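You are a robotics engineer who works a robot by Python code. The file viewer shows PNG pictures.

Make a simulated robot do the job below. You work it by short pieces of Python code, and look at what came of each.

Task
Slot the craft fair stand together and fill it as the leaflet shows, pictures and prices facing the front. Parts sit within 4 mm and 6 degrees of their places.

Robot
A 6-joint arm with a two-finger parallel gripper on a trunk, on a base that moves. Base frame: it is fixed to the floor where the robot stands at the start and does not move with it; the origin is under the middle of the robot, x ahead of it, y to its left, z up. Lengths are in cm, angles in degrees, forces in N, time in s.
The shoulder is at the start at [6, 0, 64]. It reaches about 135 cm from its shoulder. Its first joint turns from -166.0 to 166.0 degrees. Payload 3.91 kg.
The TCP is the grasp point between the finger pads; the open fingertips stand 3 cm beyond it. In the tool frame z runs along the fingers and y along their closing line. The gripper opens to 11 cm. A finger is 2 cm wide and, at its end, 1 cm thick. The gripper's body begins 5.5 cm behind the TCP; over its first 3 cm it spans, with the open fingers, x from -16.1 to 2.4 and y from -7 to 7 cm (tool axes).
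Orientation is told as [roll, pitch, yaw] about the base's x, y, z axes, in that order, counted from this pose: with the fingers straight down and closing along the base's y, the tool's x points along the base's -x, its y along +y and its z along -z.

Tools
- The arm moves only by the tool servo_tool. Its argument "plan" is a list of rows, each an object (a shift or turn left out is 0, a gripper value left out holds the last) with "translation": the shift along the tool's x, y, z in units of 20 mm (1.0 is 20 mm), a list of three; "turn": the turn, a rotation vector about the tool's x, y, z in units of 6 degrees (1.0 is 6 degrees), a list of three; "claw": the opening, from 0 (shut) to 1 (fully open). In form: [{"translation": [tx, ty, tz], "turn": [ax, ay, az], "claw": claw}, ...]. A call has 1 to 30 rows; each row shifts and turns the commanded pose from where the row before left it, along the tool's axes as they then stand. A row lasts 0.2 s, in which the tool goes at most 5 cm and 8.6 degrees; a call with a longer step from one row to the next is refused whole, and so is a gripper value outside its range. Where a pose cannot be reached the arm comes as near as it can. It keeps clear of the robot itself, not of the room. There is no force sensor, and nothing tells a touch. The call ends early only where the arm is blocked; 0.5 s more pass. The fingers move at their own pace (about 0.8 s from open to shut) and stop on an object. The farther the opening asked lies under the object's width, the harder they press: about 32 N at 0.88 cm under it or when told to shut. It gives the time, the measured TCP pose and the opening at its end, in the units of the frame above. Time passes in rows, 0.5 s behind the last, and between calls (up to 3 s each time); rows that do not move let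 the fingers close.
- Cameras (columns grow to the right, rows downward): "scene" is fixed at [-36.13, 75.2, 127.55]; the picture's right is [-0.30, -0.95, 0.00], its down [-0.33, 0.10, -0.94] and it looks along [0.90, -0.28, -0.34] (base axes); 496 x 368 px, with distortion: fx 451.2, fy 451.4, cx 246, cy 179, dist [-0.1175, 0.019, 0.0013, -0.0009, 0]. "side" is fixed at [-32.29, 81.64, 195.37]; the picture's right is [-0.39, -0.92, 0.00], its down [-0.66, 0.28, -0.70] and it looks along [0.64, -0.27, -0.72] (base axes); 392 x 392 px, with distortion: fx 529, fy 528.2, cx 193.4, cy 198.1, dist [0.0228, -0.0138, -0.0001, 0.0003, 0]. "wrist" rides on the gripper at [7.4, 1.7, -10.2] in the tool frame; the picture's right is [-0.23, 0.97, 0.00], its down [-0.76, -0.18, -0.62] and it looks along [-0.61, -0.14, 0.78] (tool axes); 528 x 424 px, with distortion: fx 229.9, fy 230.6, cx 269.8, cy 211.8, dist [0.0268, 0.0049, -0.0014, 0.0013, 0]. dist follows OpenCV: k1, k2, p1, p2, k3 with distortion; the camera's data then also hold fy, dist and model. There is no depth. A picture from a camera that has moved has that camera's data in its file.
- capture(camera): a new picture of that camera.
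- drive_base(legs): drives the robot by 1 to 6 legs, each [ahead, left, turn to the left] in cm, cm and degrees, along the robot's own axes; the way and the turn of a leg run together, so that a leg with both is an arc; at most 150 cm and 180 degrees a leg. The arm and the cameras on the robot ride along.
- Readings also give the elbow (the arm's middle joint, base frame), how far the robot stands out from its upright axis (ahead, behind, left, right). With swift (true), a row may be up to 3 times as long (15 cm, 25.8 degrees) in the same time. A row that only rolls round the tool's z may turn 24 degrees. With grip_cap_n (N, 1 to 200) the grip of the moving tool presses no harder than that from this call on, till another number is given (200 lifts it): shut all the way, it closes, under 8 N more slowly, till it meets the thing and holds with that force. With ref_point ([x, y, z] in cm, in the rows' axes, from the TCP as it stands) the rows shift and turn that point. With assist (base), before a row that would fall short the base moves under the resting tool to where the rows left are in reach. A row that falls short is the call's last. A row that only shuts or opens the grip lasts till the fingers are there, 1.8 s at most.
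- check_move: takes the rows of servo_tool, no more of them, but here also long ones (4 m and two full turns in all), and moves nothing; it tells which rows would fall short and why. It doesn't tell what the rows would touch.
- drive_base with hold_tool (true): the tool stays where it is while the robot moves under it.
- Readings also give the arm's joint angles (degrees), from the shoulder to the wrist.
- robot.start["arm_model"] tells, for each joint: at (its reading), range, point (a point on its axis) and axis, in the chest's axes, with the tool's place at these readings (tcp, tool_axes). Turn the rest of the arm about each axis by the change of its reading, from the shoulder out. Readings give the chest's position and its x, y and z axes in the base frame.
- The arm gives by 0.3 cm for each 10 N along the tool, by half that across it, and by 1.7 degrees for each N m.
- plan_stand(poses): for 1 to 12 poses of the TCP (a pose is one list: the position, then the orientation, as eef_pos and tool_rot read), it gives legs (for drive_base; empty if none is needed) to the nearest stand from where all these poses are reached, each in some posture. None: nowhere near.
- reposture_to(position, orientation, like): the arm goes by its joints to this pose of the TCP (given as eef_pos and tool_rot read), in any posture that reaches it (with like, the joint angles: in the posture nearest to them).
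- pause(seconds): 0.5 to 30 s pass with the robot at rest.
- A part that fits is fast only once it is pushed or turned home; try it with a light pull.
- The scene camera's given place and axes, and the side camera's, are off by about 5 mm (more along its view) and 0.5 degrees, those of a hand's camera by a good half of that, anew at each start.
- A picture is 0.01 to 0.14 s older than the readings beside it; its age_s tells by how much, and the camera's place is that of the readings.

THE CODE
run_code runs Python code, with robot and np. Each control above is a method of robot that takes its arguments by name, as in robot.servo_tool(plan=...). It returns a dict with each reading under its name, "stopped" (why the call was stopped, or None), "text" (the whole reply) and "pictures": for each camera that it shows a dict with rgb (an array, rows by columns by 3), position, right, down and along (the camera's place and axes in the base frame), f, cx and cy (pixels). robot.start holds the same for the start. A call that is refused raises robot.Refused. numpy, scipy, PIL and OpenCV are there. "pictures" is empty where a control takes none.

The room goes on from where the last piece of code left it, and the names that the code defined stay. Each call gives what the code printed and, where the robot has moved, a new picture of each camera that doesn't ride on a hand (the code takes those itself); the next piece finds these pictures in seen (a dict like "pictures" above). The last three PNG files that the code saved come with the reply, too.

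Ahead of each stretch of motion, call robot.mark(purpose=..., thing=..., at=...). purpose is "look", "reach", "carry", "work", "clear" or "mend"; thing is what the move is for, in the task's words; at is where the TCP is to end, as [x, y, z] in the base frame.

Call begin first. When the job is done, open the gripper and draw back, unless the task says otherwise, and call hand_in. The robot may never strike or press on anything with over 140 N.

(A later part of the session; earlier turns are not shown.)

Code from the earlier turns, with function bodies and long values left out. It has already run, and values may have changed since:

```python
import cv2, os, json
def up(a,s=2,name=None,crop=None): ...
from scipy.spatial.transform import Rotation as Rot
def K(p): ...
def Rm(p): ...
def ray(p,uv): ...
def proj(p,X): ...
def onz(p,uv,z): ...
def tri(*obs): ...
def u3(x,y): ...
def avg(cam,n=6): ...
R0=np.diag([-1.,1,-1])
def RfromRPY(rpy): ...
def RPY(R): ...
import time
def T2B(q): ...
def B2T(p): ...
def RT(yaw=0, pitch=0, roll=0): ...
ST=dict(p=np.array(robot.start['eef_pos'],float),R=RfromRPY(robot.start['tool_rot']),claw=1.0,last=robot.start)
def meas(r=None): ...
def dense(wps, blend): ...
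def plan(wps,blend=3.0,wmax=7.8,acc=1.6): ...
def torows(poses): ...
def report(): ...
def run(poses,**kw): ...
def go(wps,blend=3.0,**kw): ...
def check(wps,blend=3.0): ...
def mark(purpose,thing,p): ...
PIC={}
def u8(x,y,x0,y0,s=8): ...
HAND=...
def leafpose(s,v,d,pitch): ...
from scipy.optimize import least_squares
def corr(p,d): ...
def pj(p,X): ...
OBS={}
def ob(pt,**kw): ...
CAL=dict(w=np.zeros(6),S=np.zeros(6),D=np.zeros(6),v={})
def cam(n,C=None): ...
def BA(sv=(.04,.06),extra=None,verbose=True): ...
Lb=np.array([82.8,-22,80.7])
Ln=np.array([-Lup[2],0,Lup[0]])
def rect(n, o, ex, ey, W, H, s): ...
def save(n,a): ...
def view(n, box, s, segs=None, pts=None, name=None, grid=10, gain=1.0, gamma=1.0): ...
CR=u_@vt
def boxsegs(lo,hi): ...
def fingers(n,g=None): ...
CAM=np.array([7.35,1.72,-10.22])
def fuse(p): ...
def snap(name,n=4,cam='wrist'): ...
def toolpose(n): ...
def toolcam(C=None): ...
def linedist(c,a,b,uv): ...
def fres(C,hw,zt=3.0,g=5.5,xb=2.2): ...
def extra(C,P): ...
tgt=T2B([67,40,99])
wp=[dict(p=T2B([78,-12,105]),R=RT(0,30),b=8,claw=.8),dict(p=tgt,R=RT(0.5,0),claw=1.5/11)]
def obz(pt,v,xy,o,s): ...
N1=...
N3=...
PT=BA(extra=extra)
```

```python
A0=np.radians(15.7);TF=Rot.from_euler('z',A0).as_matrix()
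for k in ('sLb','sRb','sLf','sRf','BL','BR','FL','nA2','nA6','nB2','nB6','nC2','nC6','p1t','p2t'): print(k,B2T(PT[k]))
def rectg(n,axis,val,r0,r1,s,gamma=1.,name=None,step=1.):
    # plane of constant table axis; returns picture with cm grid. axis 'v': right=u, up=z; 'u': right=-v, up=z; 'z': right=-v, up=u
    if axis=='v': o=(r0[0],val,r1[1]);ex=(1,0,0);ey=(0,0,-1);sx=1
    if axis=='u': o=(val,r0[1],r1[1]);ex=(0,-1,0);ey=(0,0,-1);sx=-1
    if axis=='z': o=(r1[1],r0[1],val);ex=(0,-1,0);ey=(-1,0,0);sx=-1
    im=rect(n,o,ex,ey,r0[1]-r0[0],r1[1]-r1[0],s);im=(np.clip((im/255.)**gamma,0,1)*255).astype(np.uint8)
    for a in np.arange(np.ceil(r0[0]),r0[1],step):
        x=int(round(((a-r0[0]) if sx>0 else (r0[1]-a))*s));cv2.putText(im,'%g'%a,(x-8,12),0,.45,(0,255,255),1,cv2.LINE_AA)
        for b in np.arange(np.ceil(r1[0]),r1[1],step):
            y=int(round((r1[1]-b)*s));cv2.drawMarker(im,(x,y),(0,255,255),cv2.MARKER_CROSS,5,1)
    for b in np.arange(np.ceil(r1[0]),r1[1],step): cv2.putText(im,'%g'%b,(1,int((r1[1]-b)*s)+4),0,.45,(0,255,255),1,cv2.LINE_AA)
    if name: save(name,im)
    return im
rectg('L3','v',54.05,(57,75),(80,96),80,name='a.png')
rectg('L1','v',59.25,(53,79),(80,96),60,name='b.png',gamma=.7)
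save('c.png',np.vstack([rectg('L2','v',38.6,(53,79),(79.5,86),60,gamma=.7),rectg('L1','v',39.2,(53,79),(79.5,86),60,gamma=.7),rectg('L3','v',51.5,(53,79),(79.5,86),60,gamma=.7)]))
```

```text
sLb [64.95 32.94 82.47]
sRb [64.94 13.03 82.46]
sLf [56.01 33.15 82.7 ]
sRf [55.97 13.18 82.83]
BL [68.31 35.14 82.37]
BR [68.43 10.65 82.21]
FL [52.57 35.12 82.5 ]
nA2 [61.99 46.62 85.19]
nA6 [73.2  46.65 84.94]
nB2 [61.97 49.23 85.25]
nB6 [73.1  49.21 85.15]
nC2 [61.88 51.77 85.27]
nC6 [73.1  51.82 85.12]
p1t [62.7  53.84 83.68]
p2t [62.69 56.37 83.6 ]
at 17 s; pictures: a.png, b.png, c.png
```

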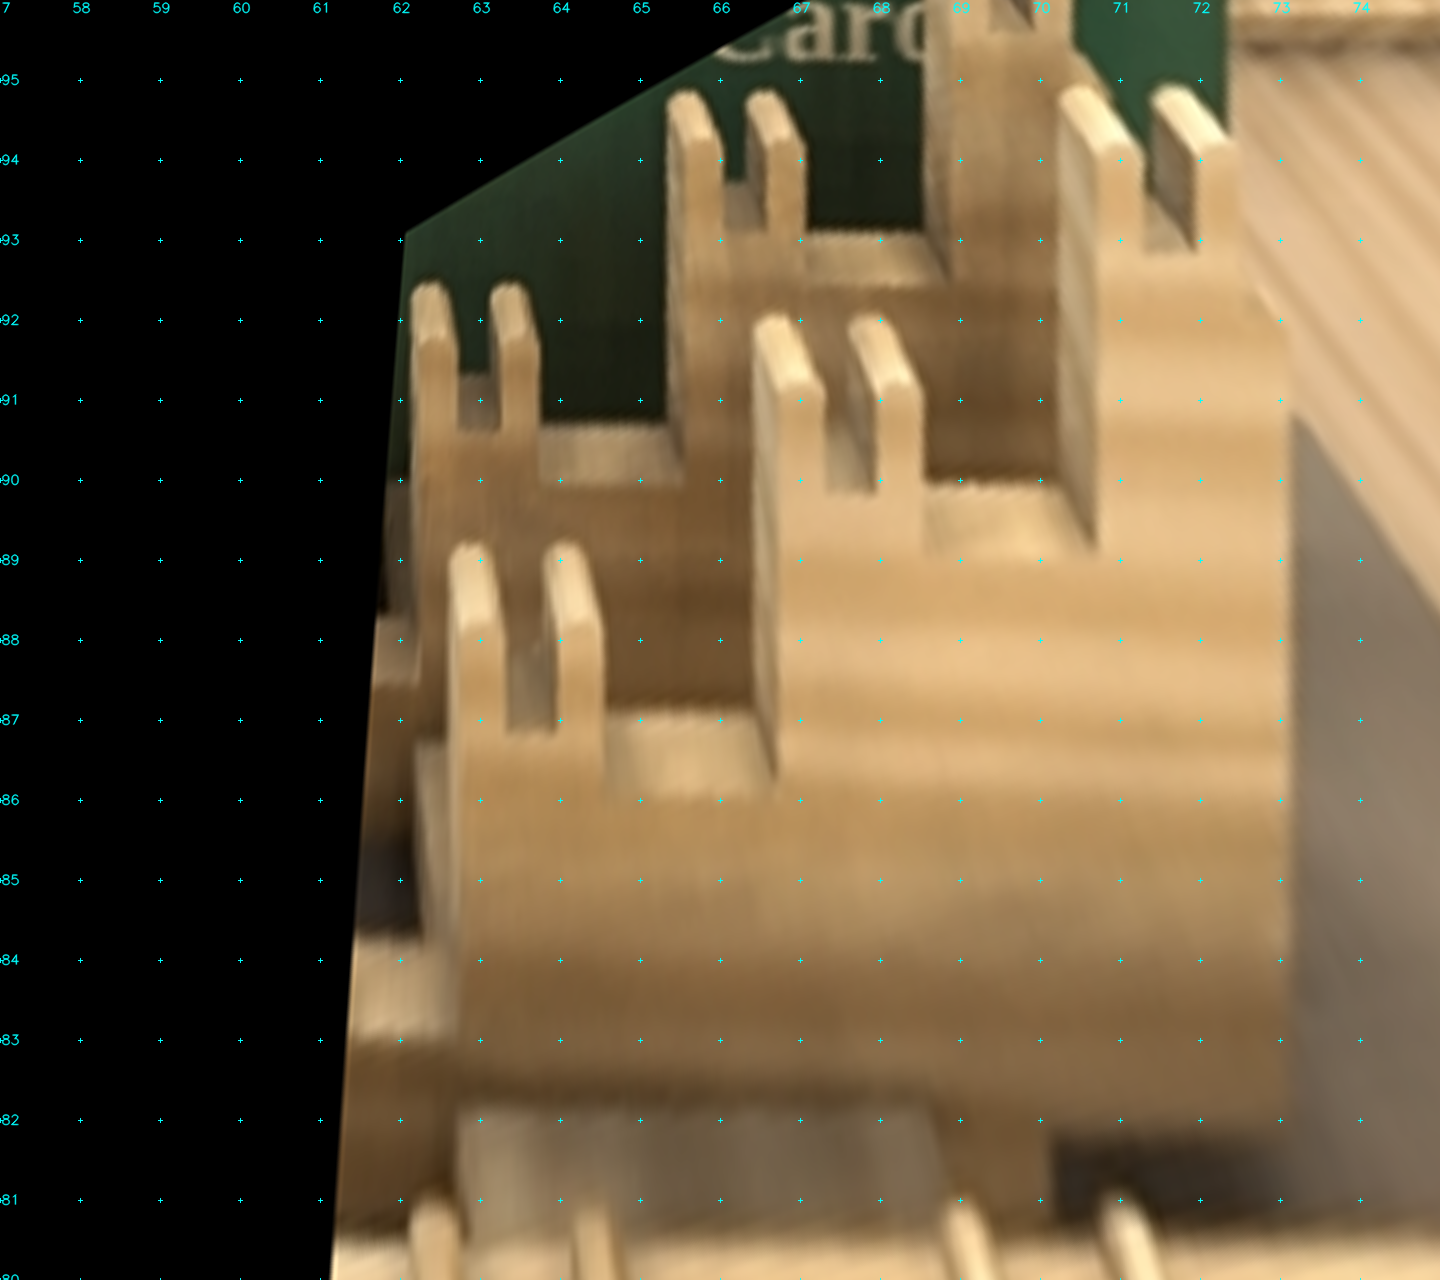

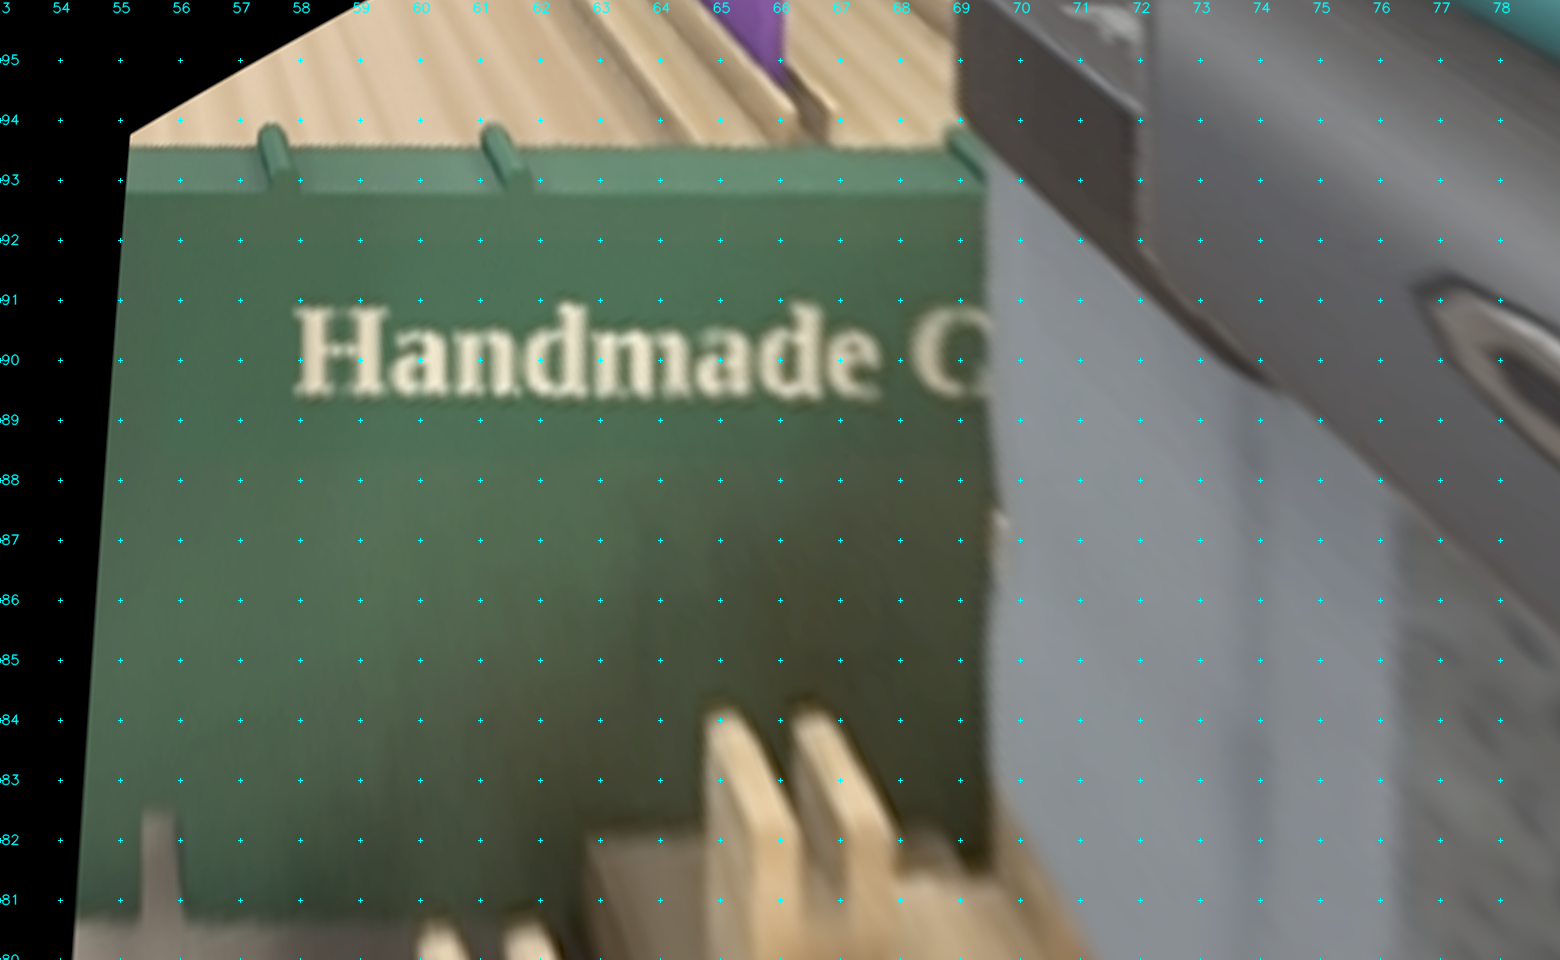

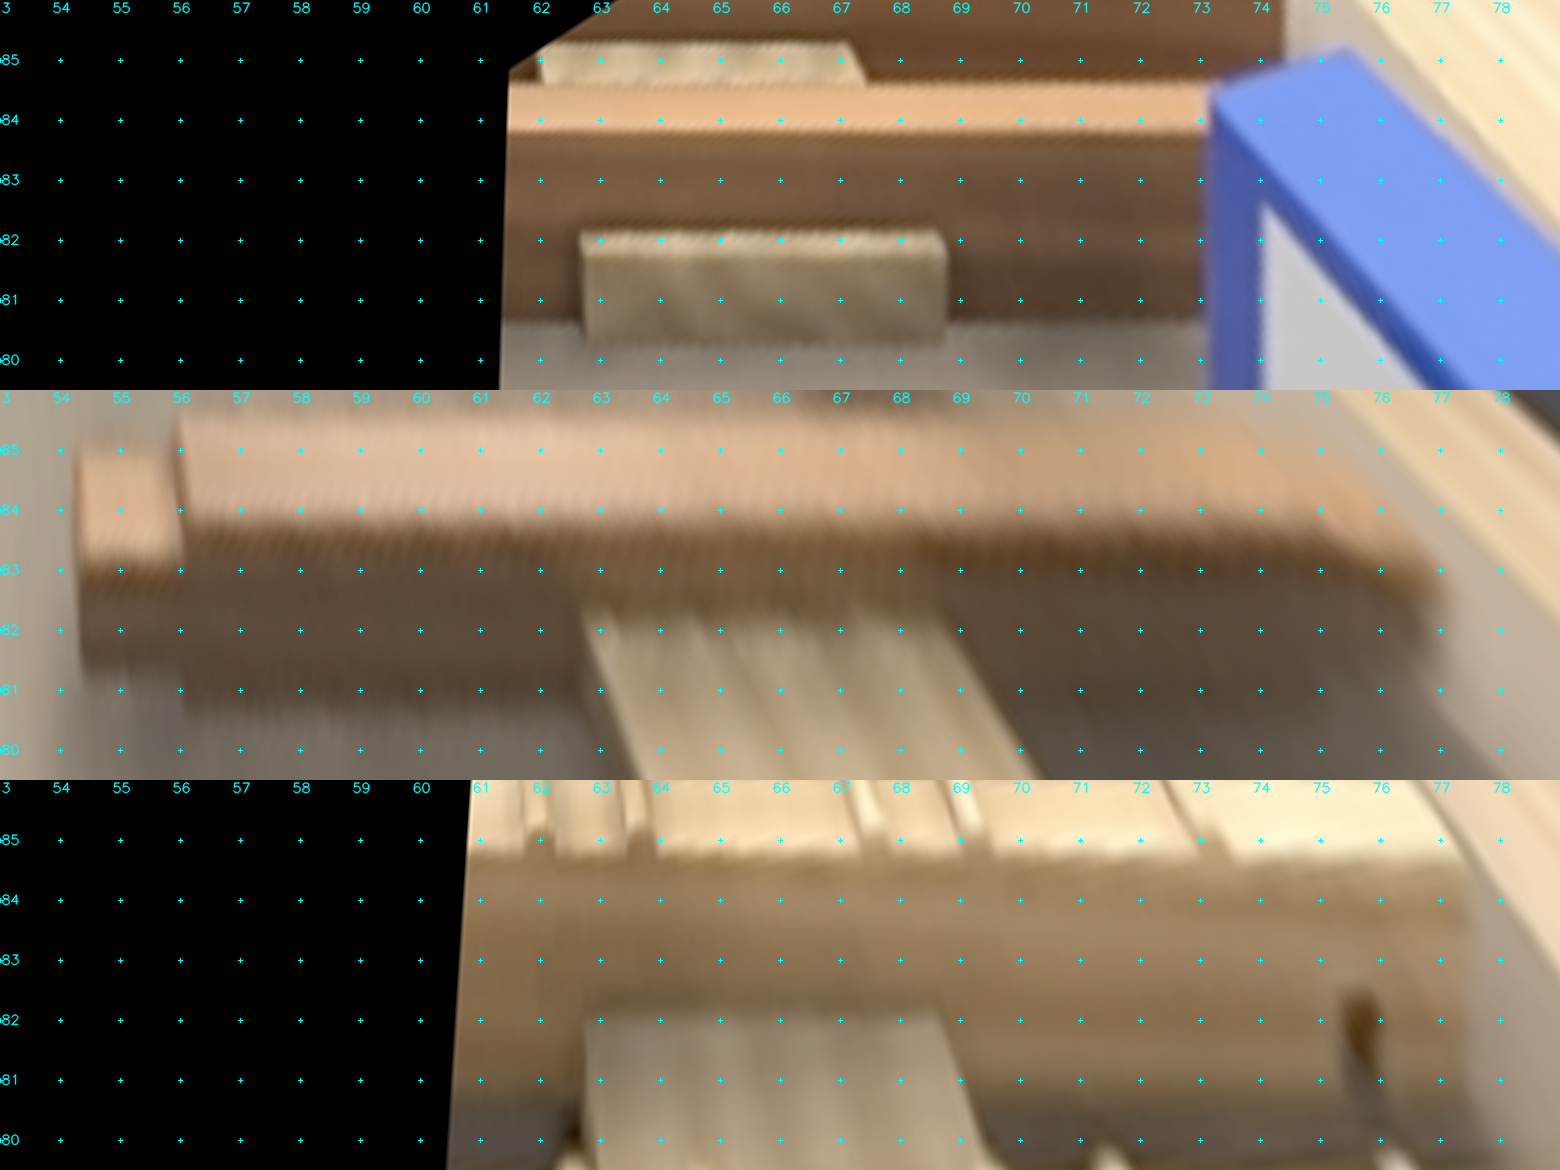

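```python
from scipy.ndimage import map_coordinates, gaussian_filter
class Prism:
    def __init__(s,poly,t0,t1,ax=(0,1,2),edges=True):
        # polygon in axes ax[0], ax[2]; extruded along ax[1]
        s.poly=np.array(poly,float);s.t0,s.t1=t0,t1;s.M=np.eye(3)[:,list(ax)];s.lo=s.poly.min(0);s.hi=s.poly.max(0)
        m=np.zeros(((s.hi-s.lo)[::-1]*50+5).astype(int),np.uint8);cv2.fillPoly(m,[((s.poly-s.lo)*50*16+32).round().astype(np.int32)],1,8,4)
        s.mask=cv2.erode(m,np.ones((3,3),np.uint8));s.E=[]
        if edges:
            n=len(poly)
            for i in range(n):
                a,b=s.poly[i],s.poly[(i+1)%n]
                for t in (t0,t1): s.E.append((s.M@[a[0],t,a[1]],s.M@[b[0],t,b[1]]))
                s.E.append((s.M@[a[0],t0,a[1]],s.M@[a[0],t1,a[1]]))
    def hides(s,o,X):
        o=o@s.M;X=X@s.M;d=X-o;d[np.abs(d)<1e-9]=1e-9
        lo=np.array([s.lo[0],s.t0+.02,s.lo[1]]);hi=np.array([s.hi[0],s.t1-.02,s.hi[1]])
        a=(lo-o)/d;b=(hi-o)/d;t0=np.maximum(np.minimum(a,b).max(1),0);t1=np.minimum(np.maximum(a,b).min(1),1-.04/np.linalg.norm(d,axis=1))
        out=np.zeros(len(X),bool);k=np.where(t1>t0)[0]
        if len(k):
            t=t0[k,None]+(t1-t0)[k,None]*np.linspace(0,1,30);Q=o+t[...,None]*d[k,None]
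            i=np.clip(((Q[...,2]-s.lo[1])*50+2).round().astype(int),0,s.mask.shape[0]-1);j=np.clip(((Q[...,0]-s.lo[0])*50+2).round().astype(int),0,s.mask.shape[1]-1)
            out[k]=s.mask[i,j].any(1)
        return out
def Box(lo,hi,edges=True): return Prism([(lo[0],lo[2]),(hi[0],lo[2]),(hi[0],hi[2]),(lo[0],hi[2])],lo[1],hi[1],edges=edges)
class Model:
    def __init__(s,prisms,extra=[],step=.2,minlen=.45):
        s.P=prisms;s.E=[e for p in prisms for e in p.E]+[(np.array(a,float),np.array(b,float)) for a,b in extra];X=[];T=[];I=[]
        for i,(a,b) in enumerate(s.E):
            L=np.linalg.norm(b-a)
            if L<minlen: continue
            for t in np.linspace(.17,L-.17,max(1,int((L-.34)/step)+1)+1): X.append(a+(b-a)*t/L);T.append((b-a)/L);I.append(i)
        s.X=np.array(X);s.T=np.array(T);s.I=np.array(I)
def side_model(sw=.34,pw=.91,c=.15):
    P=[(-7.5,0),(-4.45,0),(-4.45,-1.2),(4.45,-1.2),(4.45,0),(7.5,0),(7.5,10.4)]
    for k in (3,2,1,0):
        x=-6+4*k;z=3*k
        P+=[(x+pw,10.4 if k==3 else z+1.2),(x+pw,z+3.4-c),(x+pw-c,z+3.4),(x+sw+c,z+3.4),(x+sw,z+3.4-c),(x+sw,z+2),(x-sw,z+2),(x-sw,z+3.4-c),(x-sw-c,z+3.4),(x-pw+c,z+3.4),(x-pw,z+3.4-c),(x-pw,z-1.8 if k else 1.2)]
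    P+=[(-7.5,1.2)];return Model([Prism(P,-.3,.3)])
def comb_model(H,nubs,L=11.8,sd=1.8):
    P=[(-L,0),(-10.34,0),(-10.34,sd),(-9.66,sd),(-9.66,0),(9.66,0),(9.66,sd),(10.34,sd),(10.34,0),(L,0),(L,H)]
    for x in sorted(nubs,reverse=True): P+=[(x+.2,H),(x+.2,H+.25),(x+.08,H+.4),(x-.08,H+.4),(x-.2,H+.25),(x-.2,H)]
    return Model([Prism(P+[(-L,H)],-.3,.3)])
def shelf_model(w=1.5,t=1.0,Lb=9.6,L=11.4):
    return Model([Prism([(-L,-t),(-Lb,-t),(-Lb,-w),(Lb,-w),(Lb,-t),(L,-t),(L,t),(Lb,t),(Lb,w),(-Lb,w),(-Lb,t),(-L,t)],-.3,.3)])
def base_model(a=8,b=12.2,sl=4.52,sw=.34):
    ex=[]
    for y in (-10,10):
        q=[(-sl,y-sw,0),(sl,y-sw,0),(sl,y+sw,0),(-sl,y+sw,0)];ex+=[(q[i],q[(i+1)%4]) for i in range(4)]
    return Model([Box((-a,-b,-1.6),(a,b,0))],ex)
MOD=dict(side=side_model(),fence=comb_model(4.0,[-7.55,-3.6,-1.95,1.95,3.6,7.55]),sign=comb_model(12,[-7.95,-4.05,4.05,7.95]),shelf=shelf_model(),base=base_model(),
         rack=Model([Box((-3,-11.2,0),(3,11.2,1.45),False)]))
def RZ(y): return TF@Rot.from_euler('z',y,degrees=True).as_matrix()
SC={}   # name -> [model, p, R]
SC['base']=['base',T2B([60.43,23.0,82.4]),RZ(0)]
for i,n in enumerate(['sh1','sh2','sh3']): SC[n]=['shelf',T2B([65.6,38.85+2.6*i,82.25]),RZ(0)]
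for i,n in enumerate(['fA','fB','fC']): SC[n]=['fence',T2B([65.6,46.62+2.6*i,80.75]),RZ(0)]
for i,n in enumerate(['p1','p2']): SC[n]=['side',T2B([65.65,54.35+2.6*i,81.9]),RZ(0)]
SC['sign']=['sign',T2B([65.7,59.55,80.75]),RZ(0)];SC['rack']=['rack',T2B([65.65,49.2,80.7]),RZ(0)]
def hand_prisms(g):
    P=[Box((-2.5,-6.5,-14),(2.5,6.5,-5.35),False)]
    for s in (1,-1):
        ys=sorted([s*(g/2-.03),s*(g/2+1.08)]);P.append(Box((-1.05,ys[0],-5.5),(1.05,ys[1],3.1),False))
        ys=sorted([s*(g/2),s*(g/2+1.6)]);P.append(Box((-1.1,ys[0],-5.5),(1.1,ys[1],.5),False));P.append(Box((-1.8,ys[0],-5.6),(1.8,ys[1],-4.2),False))
    return P
def visible(n,X,sc,c=None):
    c=c or cam(n);o=c['position'];ok=(X-o)@c['along']>2
    uv=pj(c,X);h,w_=c['rgb'].shape[:2];ok&=(uv[:,0]>3)&(uv[:,0]<w_-4)&(uv[:,1]>3)&(uv[:,1]<h-4)
    items=[(MOD[m].P,p,R) for m,p,R in sc.values()]
    if c['f']<300: items.append((hand_prisms(PIC[n]['grip']),*toolpose(n)))
    for Ps,p,R in items:
        for P in Ps:
            k=np.where(ok)[0]
            if len(k): ok[k]=~P.hides((o-p)@R,(X[k]-p)@R)
    return ok
def edge_search(n,c,X,T,rad):
    P=PIC[n]
    if 'sm' not in P: P['sm']=gaussian_filter(np.sqrt(P['rgb'].astype(np.float32)/255)*255,(.5,.5,0))
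    uv=pj(c,X);t=pj(c,X+T*.02)-uv;tl=np.linalg.norm(t,axis=1,keepdims=True);t/=tl+1e-9;nr=np.c_[-t[:,1],t[:,0]]
    s=np.arange(-rad-.75,rad+.76,.25);Q=uv[:,None,None]+nr[:,None,None]*s[None,:,None,None]+t[:,None,None]*np.array([-.7,0,.7])[None,None,:,None]
    V=np.stack([map_coordinates(P['sm'][...,k],[Q[...,1],Q[...,0]],order=1,mode='nearest').mean(2) for k in range(3)],-1)
    G=np.linalg.norm(V[:,4:]-V[:,:-4],axis=2)/np.sqrt(3);s=s[2:-2]
    pk=(G[:,1:-1]>=G[:,2:])&(G[:,1:-1]>=G[:,:-2]);sc_=G[:,1:-1]*pk*np.exp(-.5*(s[1:-1]/(.7*rad))**2);j=sc_.argmax(1)+1;i=np.arange(len(X))
    g0,g1,g2=G[i,j-1],G[i,j],G[i,j+1];off=s[j]+.25*np.clip(.5*(g0-g2)/np.minimum(g0-2*g1+g2,-1e-6),-1,1)
    wt=np.clip((g1-3)/10,0,1)*(sc_.max(1)>0)*np.clip(tl[:,0]/.02/5,0,1)
    return uv+nr*off[:,None],nr,wt
def move_pose(p,R,d): return p+R@d[:3],R@Rot.from_rotvec(np.radians(d[3:])).as_matrix()
def fit(parts,views,sc=None,sig=None,vs=None,rads=(3,2,1.3,1.0),quiet=False):
    # parts: names fitted; sig: name -> prior sigma (6, part axes); vs: prior sigma of each view's own pose (None: fixed)
    sc=sc if sc is not None else SC;sig=sig or {};p0={k:(sc[k][1].copy(),sc[k][2].copy()) for k in parts}
    fv=[v for v in views if vs is not None and v in vs]
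    S=np.concatenate([np.array(sig.get(k,[.3,.3,.3,1,1,1]),float) for k in parts]+[np.repeat(vs[v],3) for v in fv]);x=np.zeros(len(S));npart=len(parts)
    def cams(x): return {v:cam(v,dict(CAL,v={**CAL['v'],**({v:x[6*(npart+fv.index(v)):][:6]} if v in fv else {})})) for v in views}
    for rad in rads:
        D=[];cs=cams(x)
        for v in views:
            for i,k in enumerate(parts):
                m=MOD[sc[k][0]];p,R=sc[k][1:];X=p+m.X@R.T;ok=visible(v,X,sc,cs[v])
                if ok.sum()<3: continue
                q,nr,wt=edge_search(v,cs[v],X[ok],m.T[ok]@R.T,rad);g=wt>0
                cnt=np.bincount(m.I[ok],minlength=len(m.E))[m.I[ok]];wt=wt*np.minimum(1,np.sqrt(12/cnt))*(1 if cs[v]['f']<300 else .5)
                D.append((v,i,k,m.X[ok][g],q[g],nr[g],wt[g]))
        def f(x,split=False):
            cs=cams(x);r=[]
            for v,i,k,X,q,nr,wt in D:
                p,R=move_pose(*p0[k],x[6*i:6*i+6]);e=((pj(cs[v],p+X@R.T)-q)*nr).sum(1)
                r.append(e if split else wt*np.sign(e)*np.sqrt(np.log1p((e/(.35*rad))**2))*.35*rad/.7)
            return r if split else np.concatenate(r+[x/S])
        s=least_squares(f,x,x_scale=S,max_nfev=12);x=s.x
        for i,k in enumerate(parts): sc[k][1:]=move_pose(*p0[k],x[6*i:6*i+6])
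    for j,v in enumerate(fv):
        CAL['v'][v]=x[6*(npart+j):][:6].copy()
        if not quiet: print(' view',v,CAL['v'][v])
    sd=np.sqrt(np.diag(np.linalg.inv(s.jac.T@s.jac)));rs=f(x,True)
    if not quiet:
        for i,k in enumerate(parts): print(k,fmt(*sc[k][1:]),'d',x[6*i:6*i+6],'sd',sd[6*i:6*i+6],{d[0]:(len(r),round(float(np.median(np.abs(r))),2)) for d,r in zip(D,rs) if d[2]==k and len(r)})
    return x
def fmt(p,R): return '%s %s'%(B2T(p),Rot.from_matrix(TF.T@R).as_euler('xyz',degrees=True))
def overlay(n,box,s,parts=None,sc=None,name=None,**kw):
    sc=sc if sc is not None else SC;im=view(n,box,s,**kw);c=cam(n);cols=[(255,0,0),(0,255,0),(0,120,255),(255,0,255)]
    for i,k in enumerate(parts or sc):
        m=MOD[sc[k][0]]
        if not len(m.E): continue
        X=np.concatenate([np.linspace(a,b,max(2,int(np.linalg.norm(b-a)/.12)+1)) for a,b in m.E]);X=sc[k][1]+X@sc[k][2].T
        for q in (pj(c,X[visible(n,X,sc)])-box[:2])*s: cv2.circle(im,(int(q[0]*16),int(q[1]*16)),14,cols[i%4],-1,cv2.LINE_AA,4)
    if name: save(name,im)
    return im
RK=['sh1','sh2','sh3','fA','fB','fC','p1','p2','sign']
t0=time.time()
fit(['base']+RK,['L1','L2','L3'],sig={'base':[.3,.3,.3,.3,.3,1],**{k:[.3,.3,.2,1,.3,1] for k in RK}},vs={v:(.04,.05) for v in ['L1','L2','L3']});print(time.time()-t0)
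overlay('L1',(120,0,528,250),4.4,name='a.png',grid=0);overlay('L3',(140,0,528,220),4.6,name='b.png',grid=0);overlay('L2',(110,0,528,200),4.2,name='c.png',grid=0)
```

```text
view L1 [ 0.01  0.01 -0.05  0.    0.02 -0.04]
 view L2 [-0.01 -0.03  0.02 -0.01 -0.    0.04]
 view L3 [-0.01  0.02  0.01  0.02 -0.    0.02]
base [60.47 22.93 82.32] [-0.07  0.13 -0.06] d [ 0.04 -0.07 -0.08 -0.07  0.13 -0.06] sd [0.03 0.03 0.03 0.09 0.19 0.07] {'L1': (558, 0.25), 'L2': (367, 0.16), 'L3': (409, 0.18)}
sh1 [65.65 38.91 82.26] [ 0.5  -0.16 -0.09] d [ 0.05  0.06  0.01  0.5  -0.16 -0.09] sd [0.03 0.03 0.04 0.47 0.2  0.09] {'L1': (359, 0.15), 'L2': (133, 0.25), 'L3': (188, 0.17)}
sh2 [65.61 41.49 82.26] [ 0.2  -0.07 -0.11] d [ 0.01  0.04  0.01  0.2  -0.07 -0.11] sd [0.04 0.03 0.05 0.4  0.21 0.08] {'L1': (345, 0.18), 'L2': (117, 0.35), 'L3': (241, 0.21)}
sh3 [65.59 44.07 82.27] [ 0.19 -0.05 -0.13] d [-0.01  0.02  0.02  0.19 -0.05 -0.13] sd [0.04 0.03 0.06 0.52 0.24 0.08] {'L1': (317, 0.16), 'L2': (54, 0.28), 'L3': (236, 0.21)}
fA [65.6  46.63 80.7 ] [-0.49 -0.07 -0.07] d [ 0.    0.01 -0.05 -0.49 -0.07 -0.07] sd [0.03 0.03 0.05 0.21 0.19 0.06] {'L1': (469, 0.22), 'L2': (16, 0.16), 'L3': (301, 0.25)}
fB [65.66 49.27 80.65] [ 0.08  0.1  -0.02] d [ 0.06  0.05 -0.1   0.08  0.1  -0.02] sd [0.03 0.03 0.04 0.25 0.18 0.06] {'L1': (438, 0.32), 'L3': (290, 0.27)}
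fC [65.65 51.83 80.71] [-0.19 -0.06 -0.05] d [ 0.05  0.01 -0.04 -0.19 -0.06 -0.05] sd [0.03 0.03 0.05 0.27 0.18 0.07] {'L1': (455, 0.24), 'L3': (285, 0.26)}
p1 [65.67 54.4  81.77] [-0.09 -0.04 -0.1 ] d [ 0.02  0.05 -0.13 -0.09 -0.04 -0.1 ] sd [0.03 0.03 0.04 0.13 0.15 0.1 ] {'L1': (249, 0.22), 'L3': (422, 0.18)}
p2 [65.66 57.01 81.78] [0.21 0.01 0.16] d [ 0.01  0.06 -0.12  0.21  0.01  0.16] sd [0.03 0.04 0.04 0.24 0.16 0.2 ] {'L1': (240, 0.2), 'L3': (327, 0.21)}
sign [65.65 59.53 80.78] [-0.4   0.11  0.01] d [-0.05 -0.02  0.03 -0.4   0.11  0.01] sd [0.03 0.04 0.05 0.13 0.09 0.09] {'L1': (207, 0.16), 'L3': (44, 0.13)}
29.552243947982788
at 17 s; pictures: a.png, b.png, c.png
```

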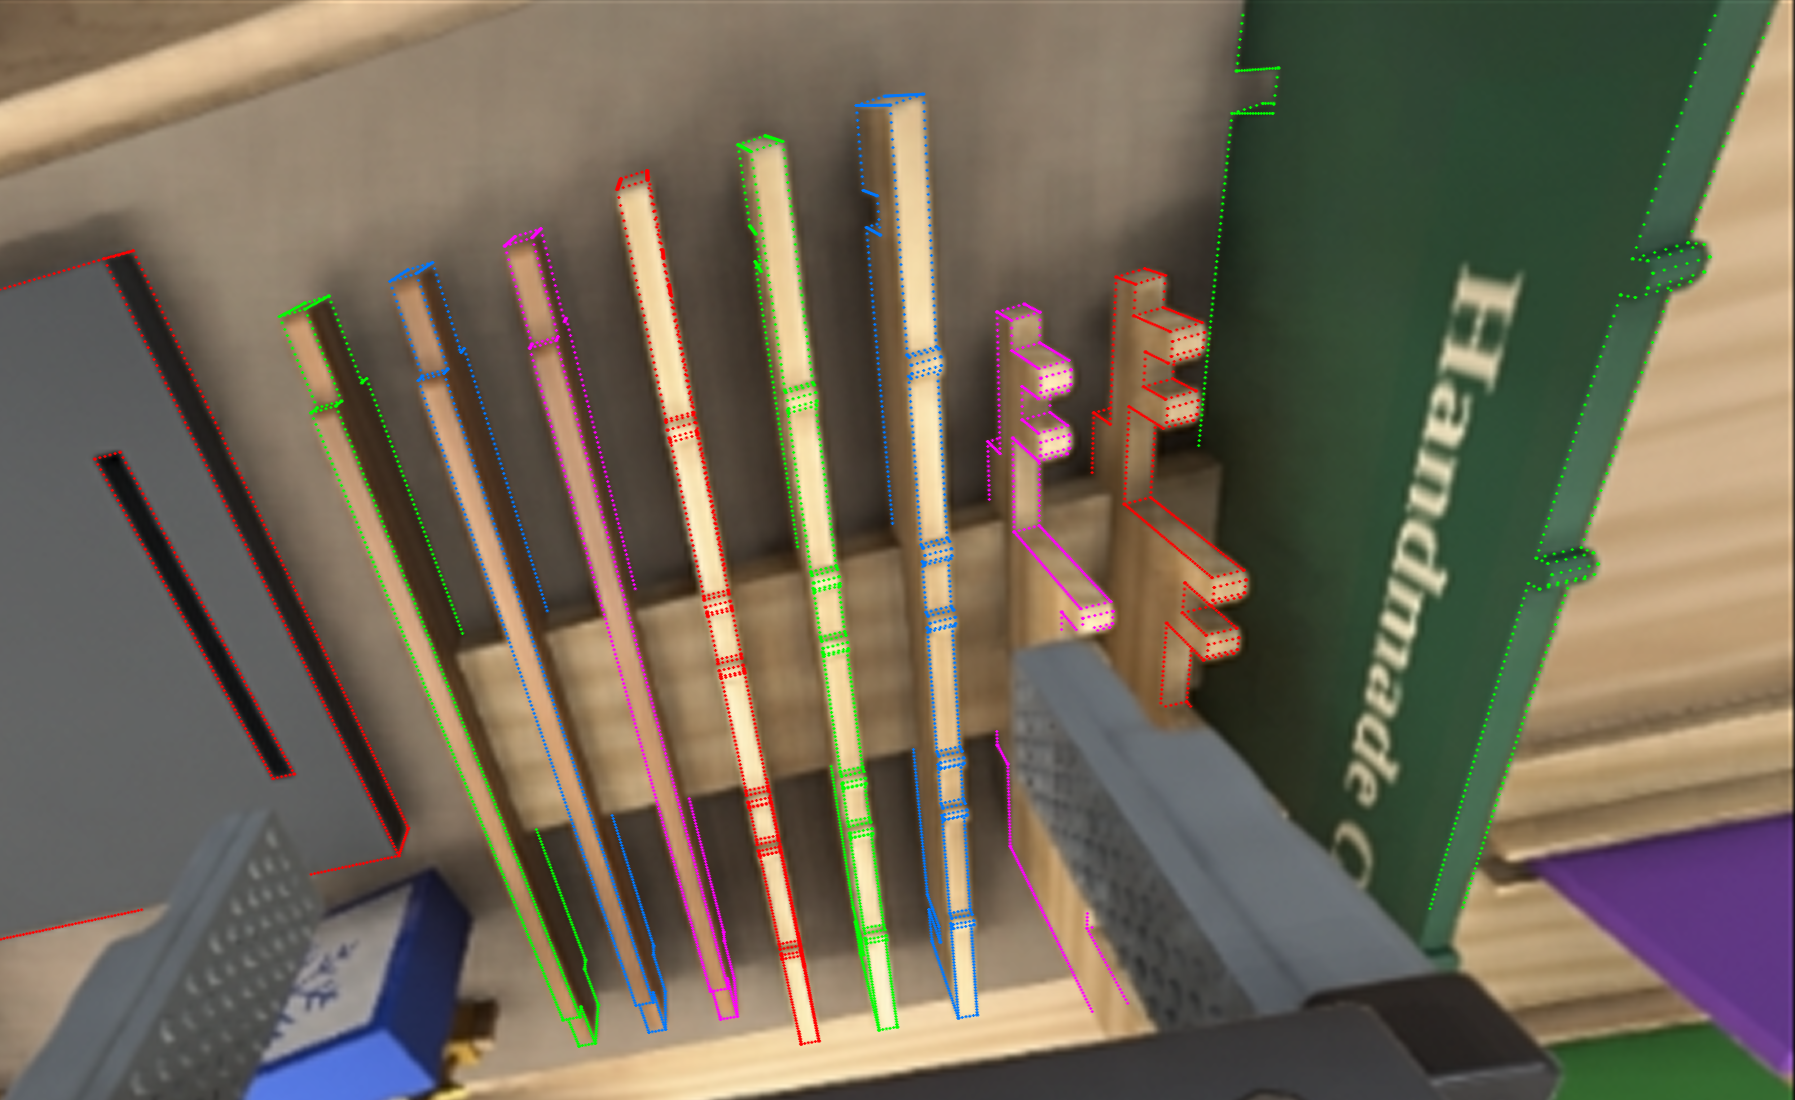

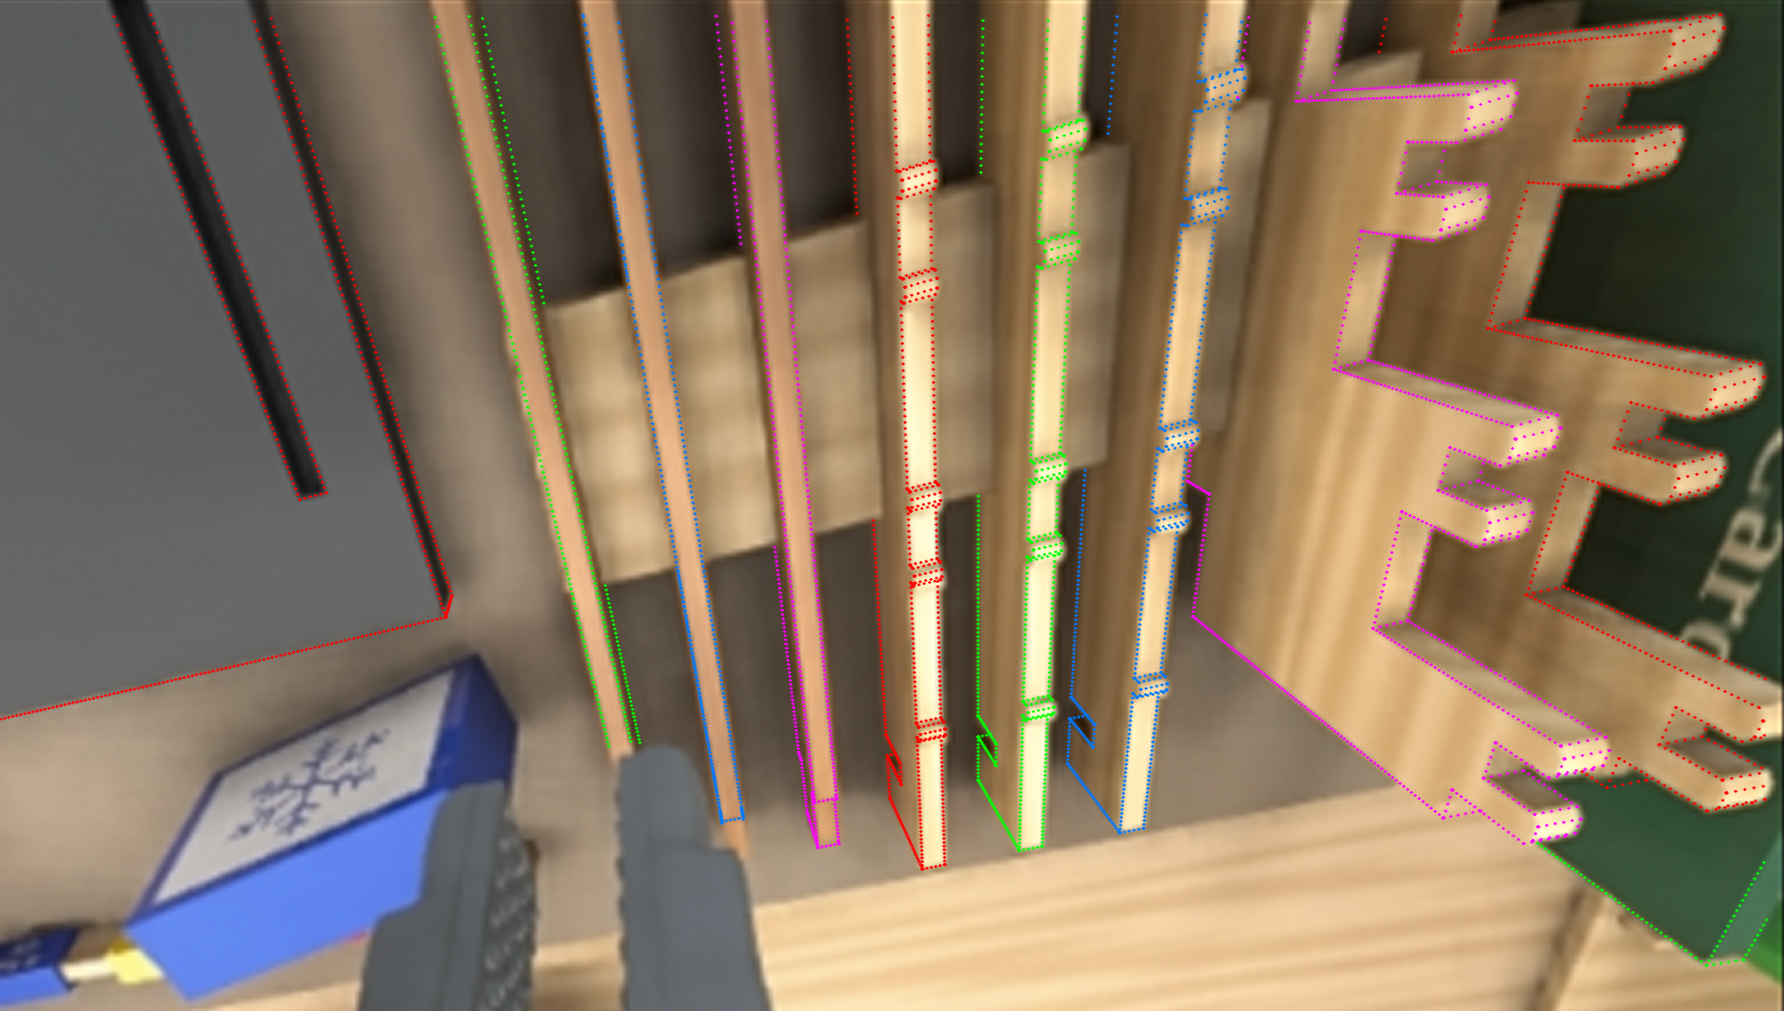

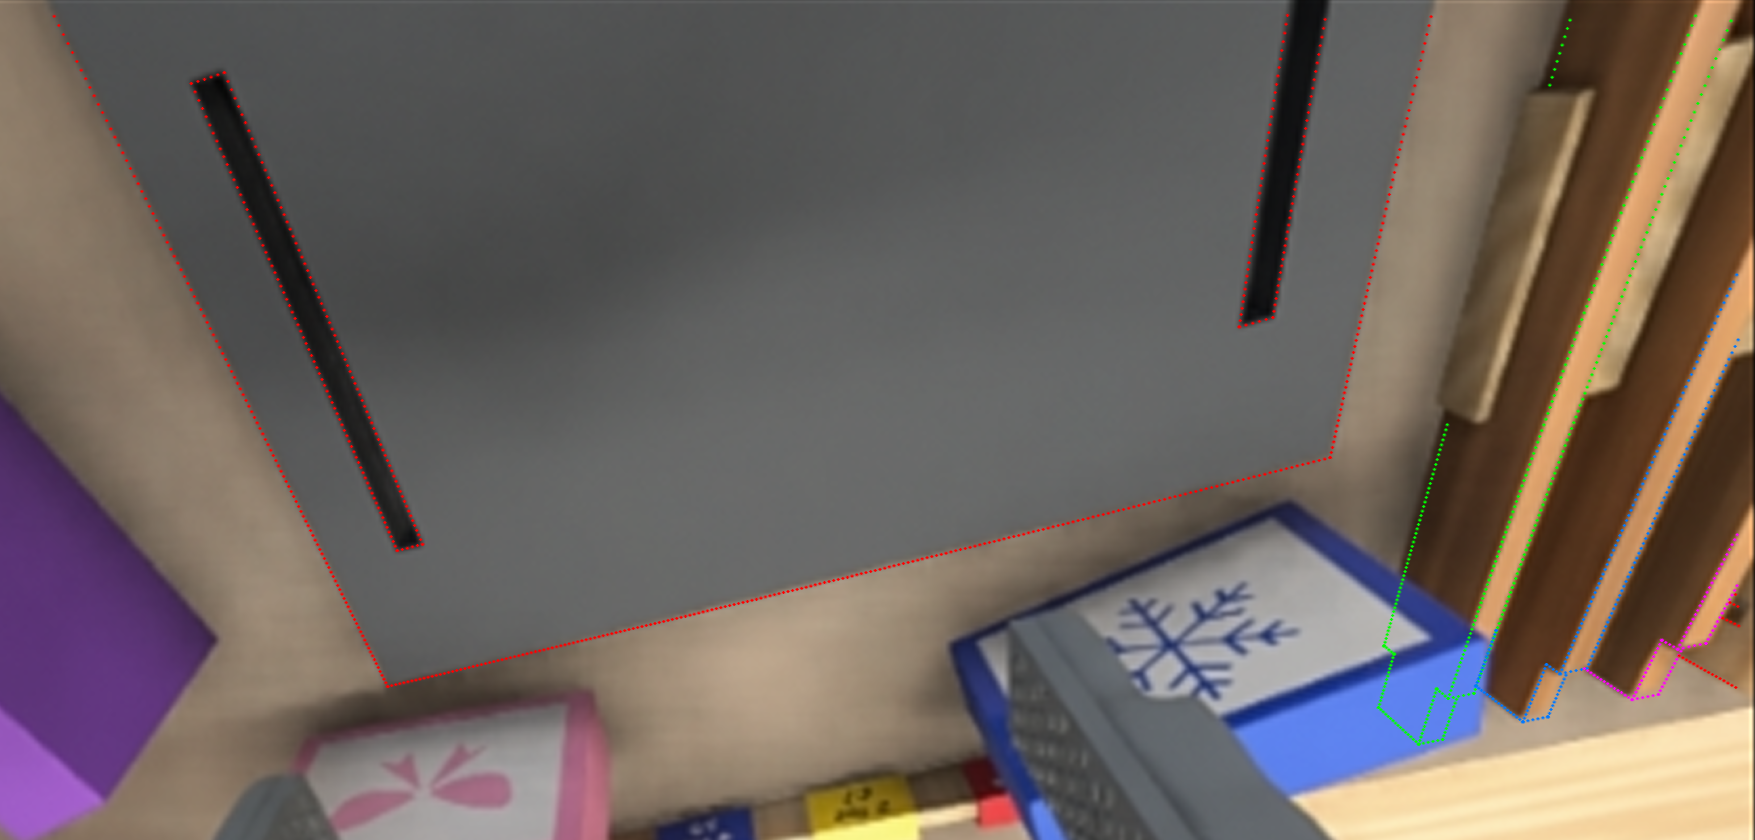

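```python
BIAS=dict(p=np.zeros(3),r=np.zeros(3))
def setbias(n=None):
    p,R=toolpose(n) if n else meas()
    BIAS['p']=p-ST['p'];BIAS['r']=Rot.from_matrix(R@ST['R'].T).as_rotvec();print('bias',B2T(BIAS['p']),B2T(np.degrees(BIAS['r'])))
def W(p,R=None,**kw):
    d=dict(p=np.array(p,float)-BIAS['p'],**kw)
    if R is not None: d['R']=Rot.from_rotvec(-BIAS['r']).as_matrix()@R
    return d
def grip(cm,**kw):
    return run([(ST['p'],ST['R'],cm/11)],**kw)
setbias('L3')
g1=T2B([67.67,54.4,91.2]);h=g1+[0,0,4.3]
mark('reach','first side panel',g1)
r=go([W(T2B([67.6,53.6,99]),RT(),claw=1.4/11,b=4),W(h,v=2.5)])
snap('H1');sc={k:list(v) for k,v in SC.items()}
fit(['p1','p2','fC'],['H1'],sc=sc,sig={k:[.2,.2,.1,.2,.2,.3] for k in RK})
print('tool',fmt(toolpose('H1')[0],toolpose('H1')[1]@R0))
overlay('H1',(150,0,400,270),4.5,sc=sc,parts=['p1','p2','fC'],segs=fingers('H1'),name='a.png',grid=0)
```

```text
bias [-0.22 -0.1   0.33] [-0.05 -0.1   0.02]
t 18.5  TCP(table) [67.57 54.24 95.71] err(table) [-0.32 -0.26  0.54] rot err(table) [-0.05 -0.2  -0.08] grip 1.48 J [-57.9, 23.6, 0.0, 71.1, -0.2, 85.1, 42.4]  
H1 pose-cmd [-0.28 -0.21  0.5 ] [-0.11 -0.13 -0.1 ]
p1 [65.7  54.31 81.8 ] [-0.09  0.   -0.14] d [ 0.03 -0.09  0.03  0.    0.04 -0.04] sd [0.01 0.01 0.04 0.13 0.16 0.13] {'H1': (381, 0.23)}
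p2 [65.7  56.91 81.83] [0.16 0.02 0.06] d [ 0.04 -0.1   0.05 -0.05  0.01 -0.1 ] sd [0.01 0.01 0.03 0.1  0.16 0.1 ] {'H1': (421, 0.27)}
fC [65.71 51.71 80.77] [-0.14 -0.07  0.01] d [ 0.06 -0.12  0.06  0.05 -0.02  0.06] sd [0.02 0.02 0.06 0.18 0.19 0.08] {'H1': (308, 0.22)}
tool [67.62 54.3  95.67] [-0.06 -0.03 -0.12]
at 19 s; pictures: scene, side, a.png
```

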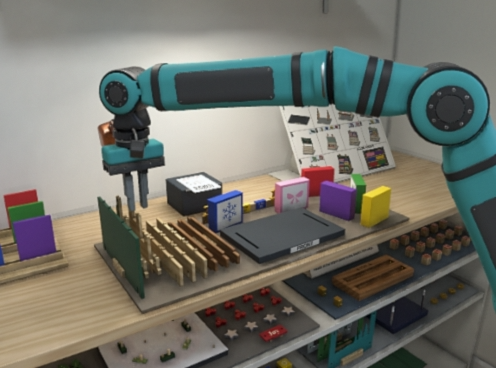

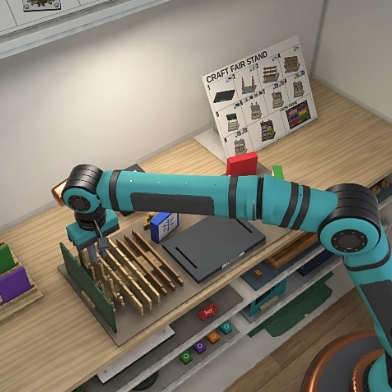

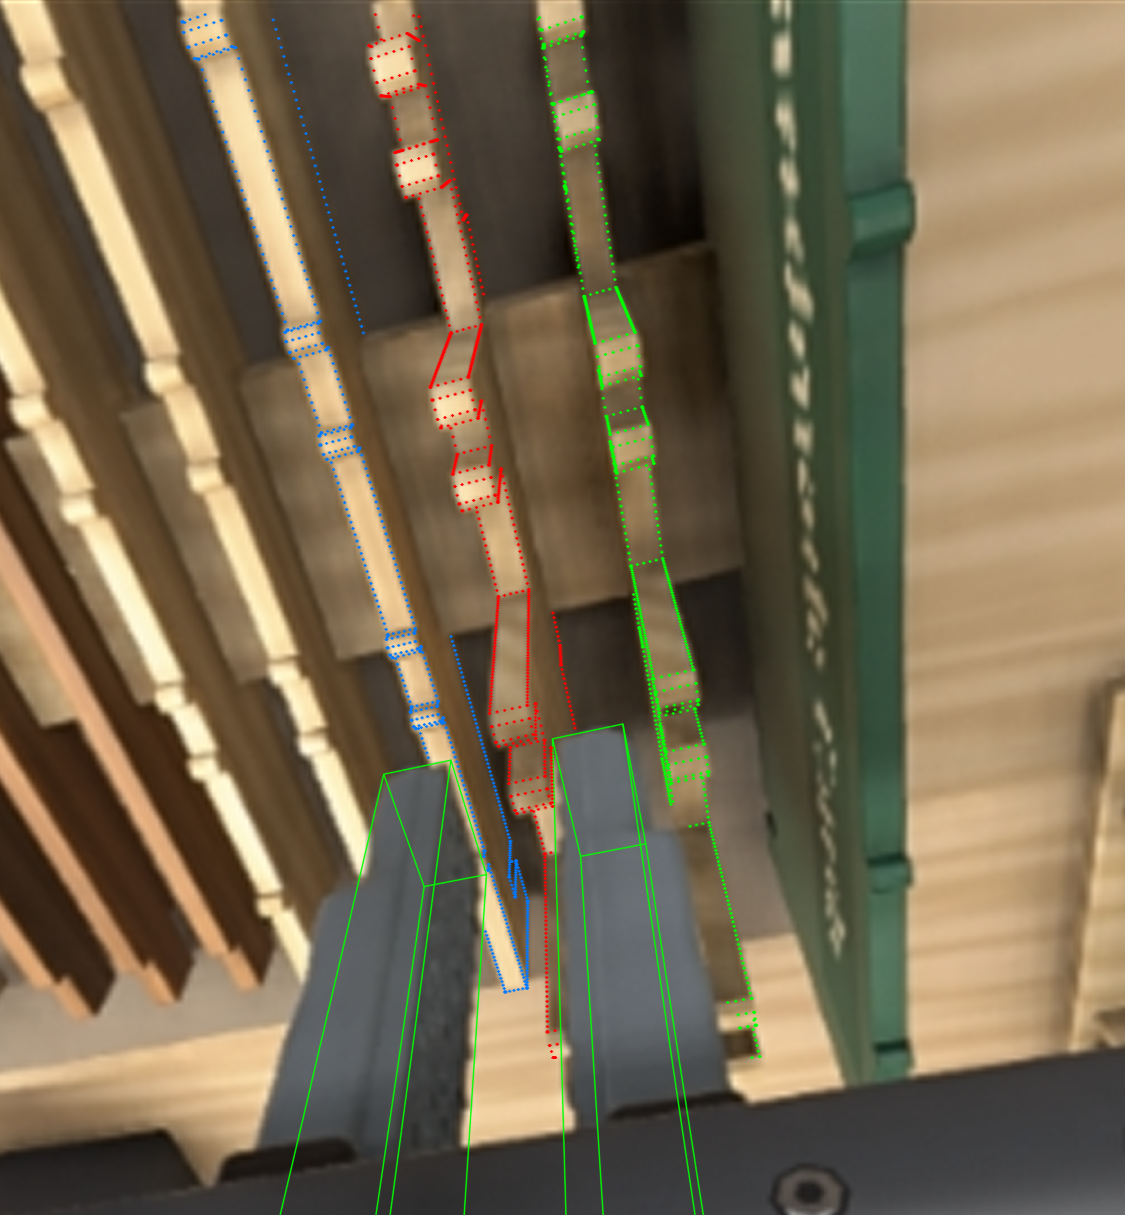

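```python
setbias('H1')
g1=T2B([67.68,54.3,91.2])
r=go([W(g1,RT(-.1),v=2.0)]);grip(0)
snap('G1');tp,tR=toolpose('G1')
sc={k:list(v) for k,v in SC.items()}
fit(['p1','p2','fC'],['G1'],sc=sc,sig={k:[.2,.2,.1,.5,.3,.5] for k in RK})
def inhand(n,sc,k):
    tp,tR=toolpose(n);h=(tR.T@(sc[k][1]-tp),tR.T@sc[k][2]);print('in hand',k,h[0],Rot.from_matrix(R0@h[1]).as_euler('xyz',degrees=True));return h
HELD=inhand('G1',sc,'p1')
overlay('G1',(170,0,370,270),5,sc=sc,parts=['p1','p2','fC'],segs=fingers('G1',.6),name='a.png',grid=0)
```

```text
bias [-0.28 -0.21  0.5 ] [-0.11 -0.13 -0.1 ]
t 19.6  TCP(table) [67.86 54.46 90.92] err(table) [-0.1  -0.05  0.22] rot err(table) [-0.11 -0.23 -0.2 ] grip 1.48 J [-57.9, 24.1, 0.0, 75.2, -0.1, 80.5, 42.4]  
t 20.1  TCP(table) [67.91 54.46 91.04] err(table) [-0.05 -0.05  0.34] rot err(table) [ 0.09 -0.33 -0.2 ] grip 0.52 J [-57.8, 23.9, 0.0, 75.5, 0.1, 80.1, 42.3]  
G1 pose-cmd [-0.02 -0.09  0.34] [ 0.12 -0.28 -0.15]
p1 [65.81 54.39 81.8 ] [-0.02  0.   -0.04] d [ 0.14 -0.01  0.03  0.07  0.04  0.06] sd [0.02 0.02 0.04 0.2  0.21 0.18] {'G1': (283, 0.24)}
p2 [65.62 56.97 81.95] [-0.12  0.26  0.05] d [-0.04 -0.04  0.18 -0.33  0.25 -0.11] sd [0.02 0.01 0.03 0.09 0.25 0.09] {'G1': (358, 0.34)}
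fC [65.67 51.76 80.73] [-0.26 -0.04 -0.09] d [ 0.03 -0.07  0.02 -0.07  0.01 -0.05] sd [0.03 0.04 0.06 0.46 0.29 0.14] {'G1': (148, 0.21)}
in hand p1 [ 2.15 -0.06  9.23] [-0.25  0.15  0.11]
at 20 s; pictures: scene, side, a.png
```

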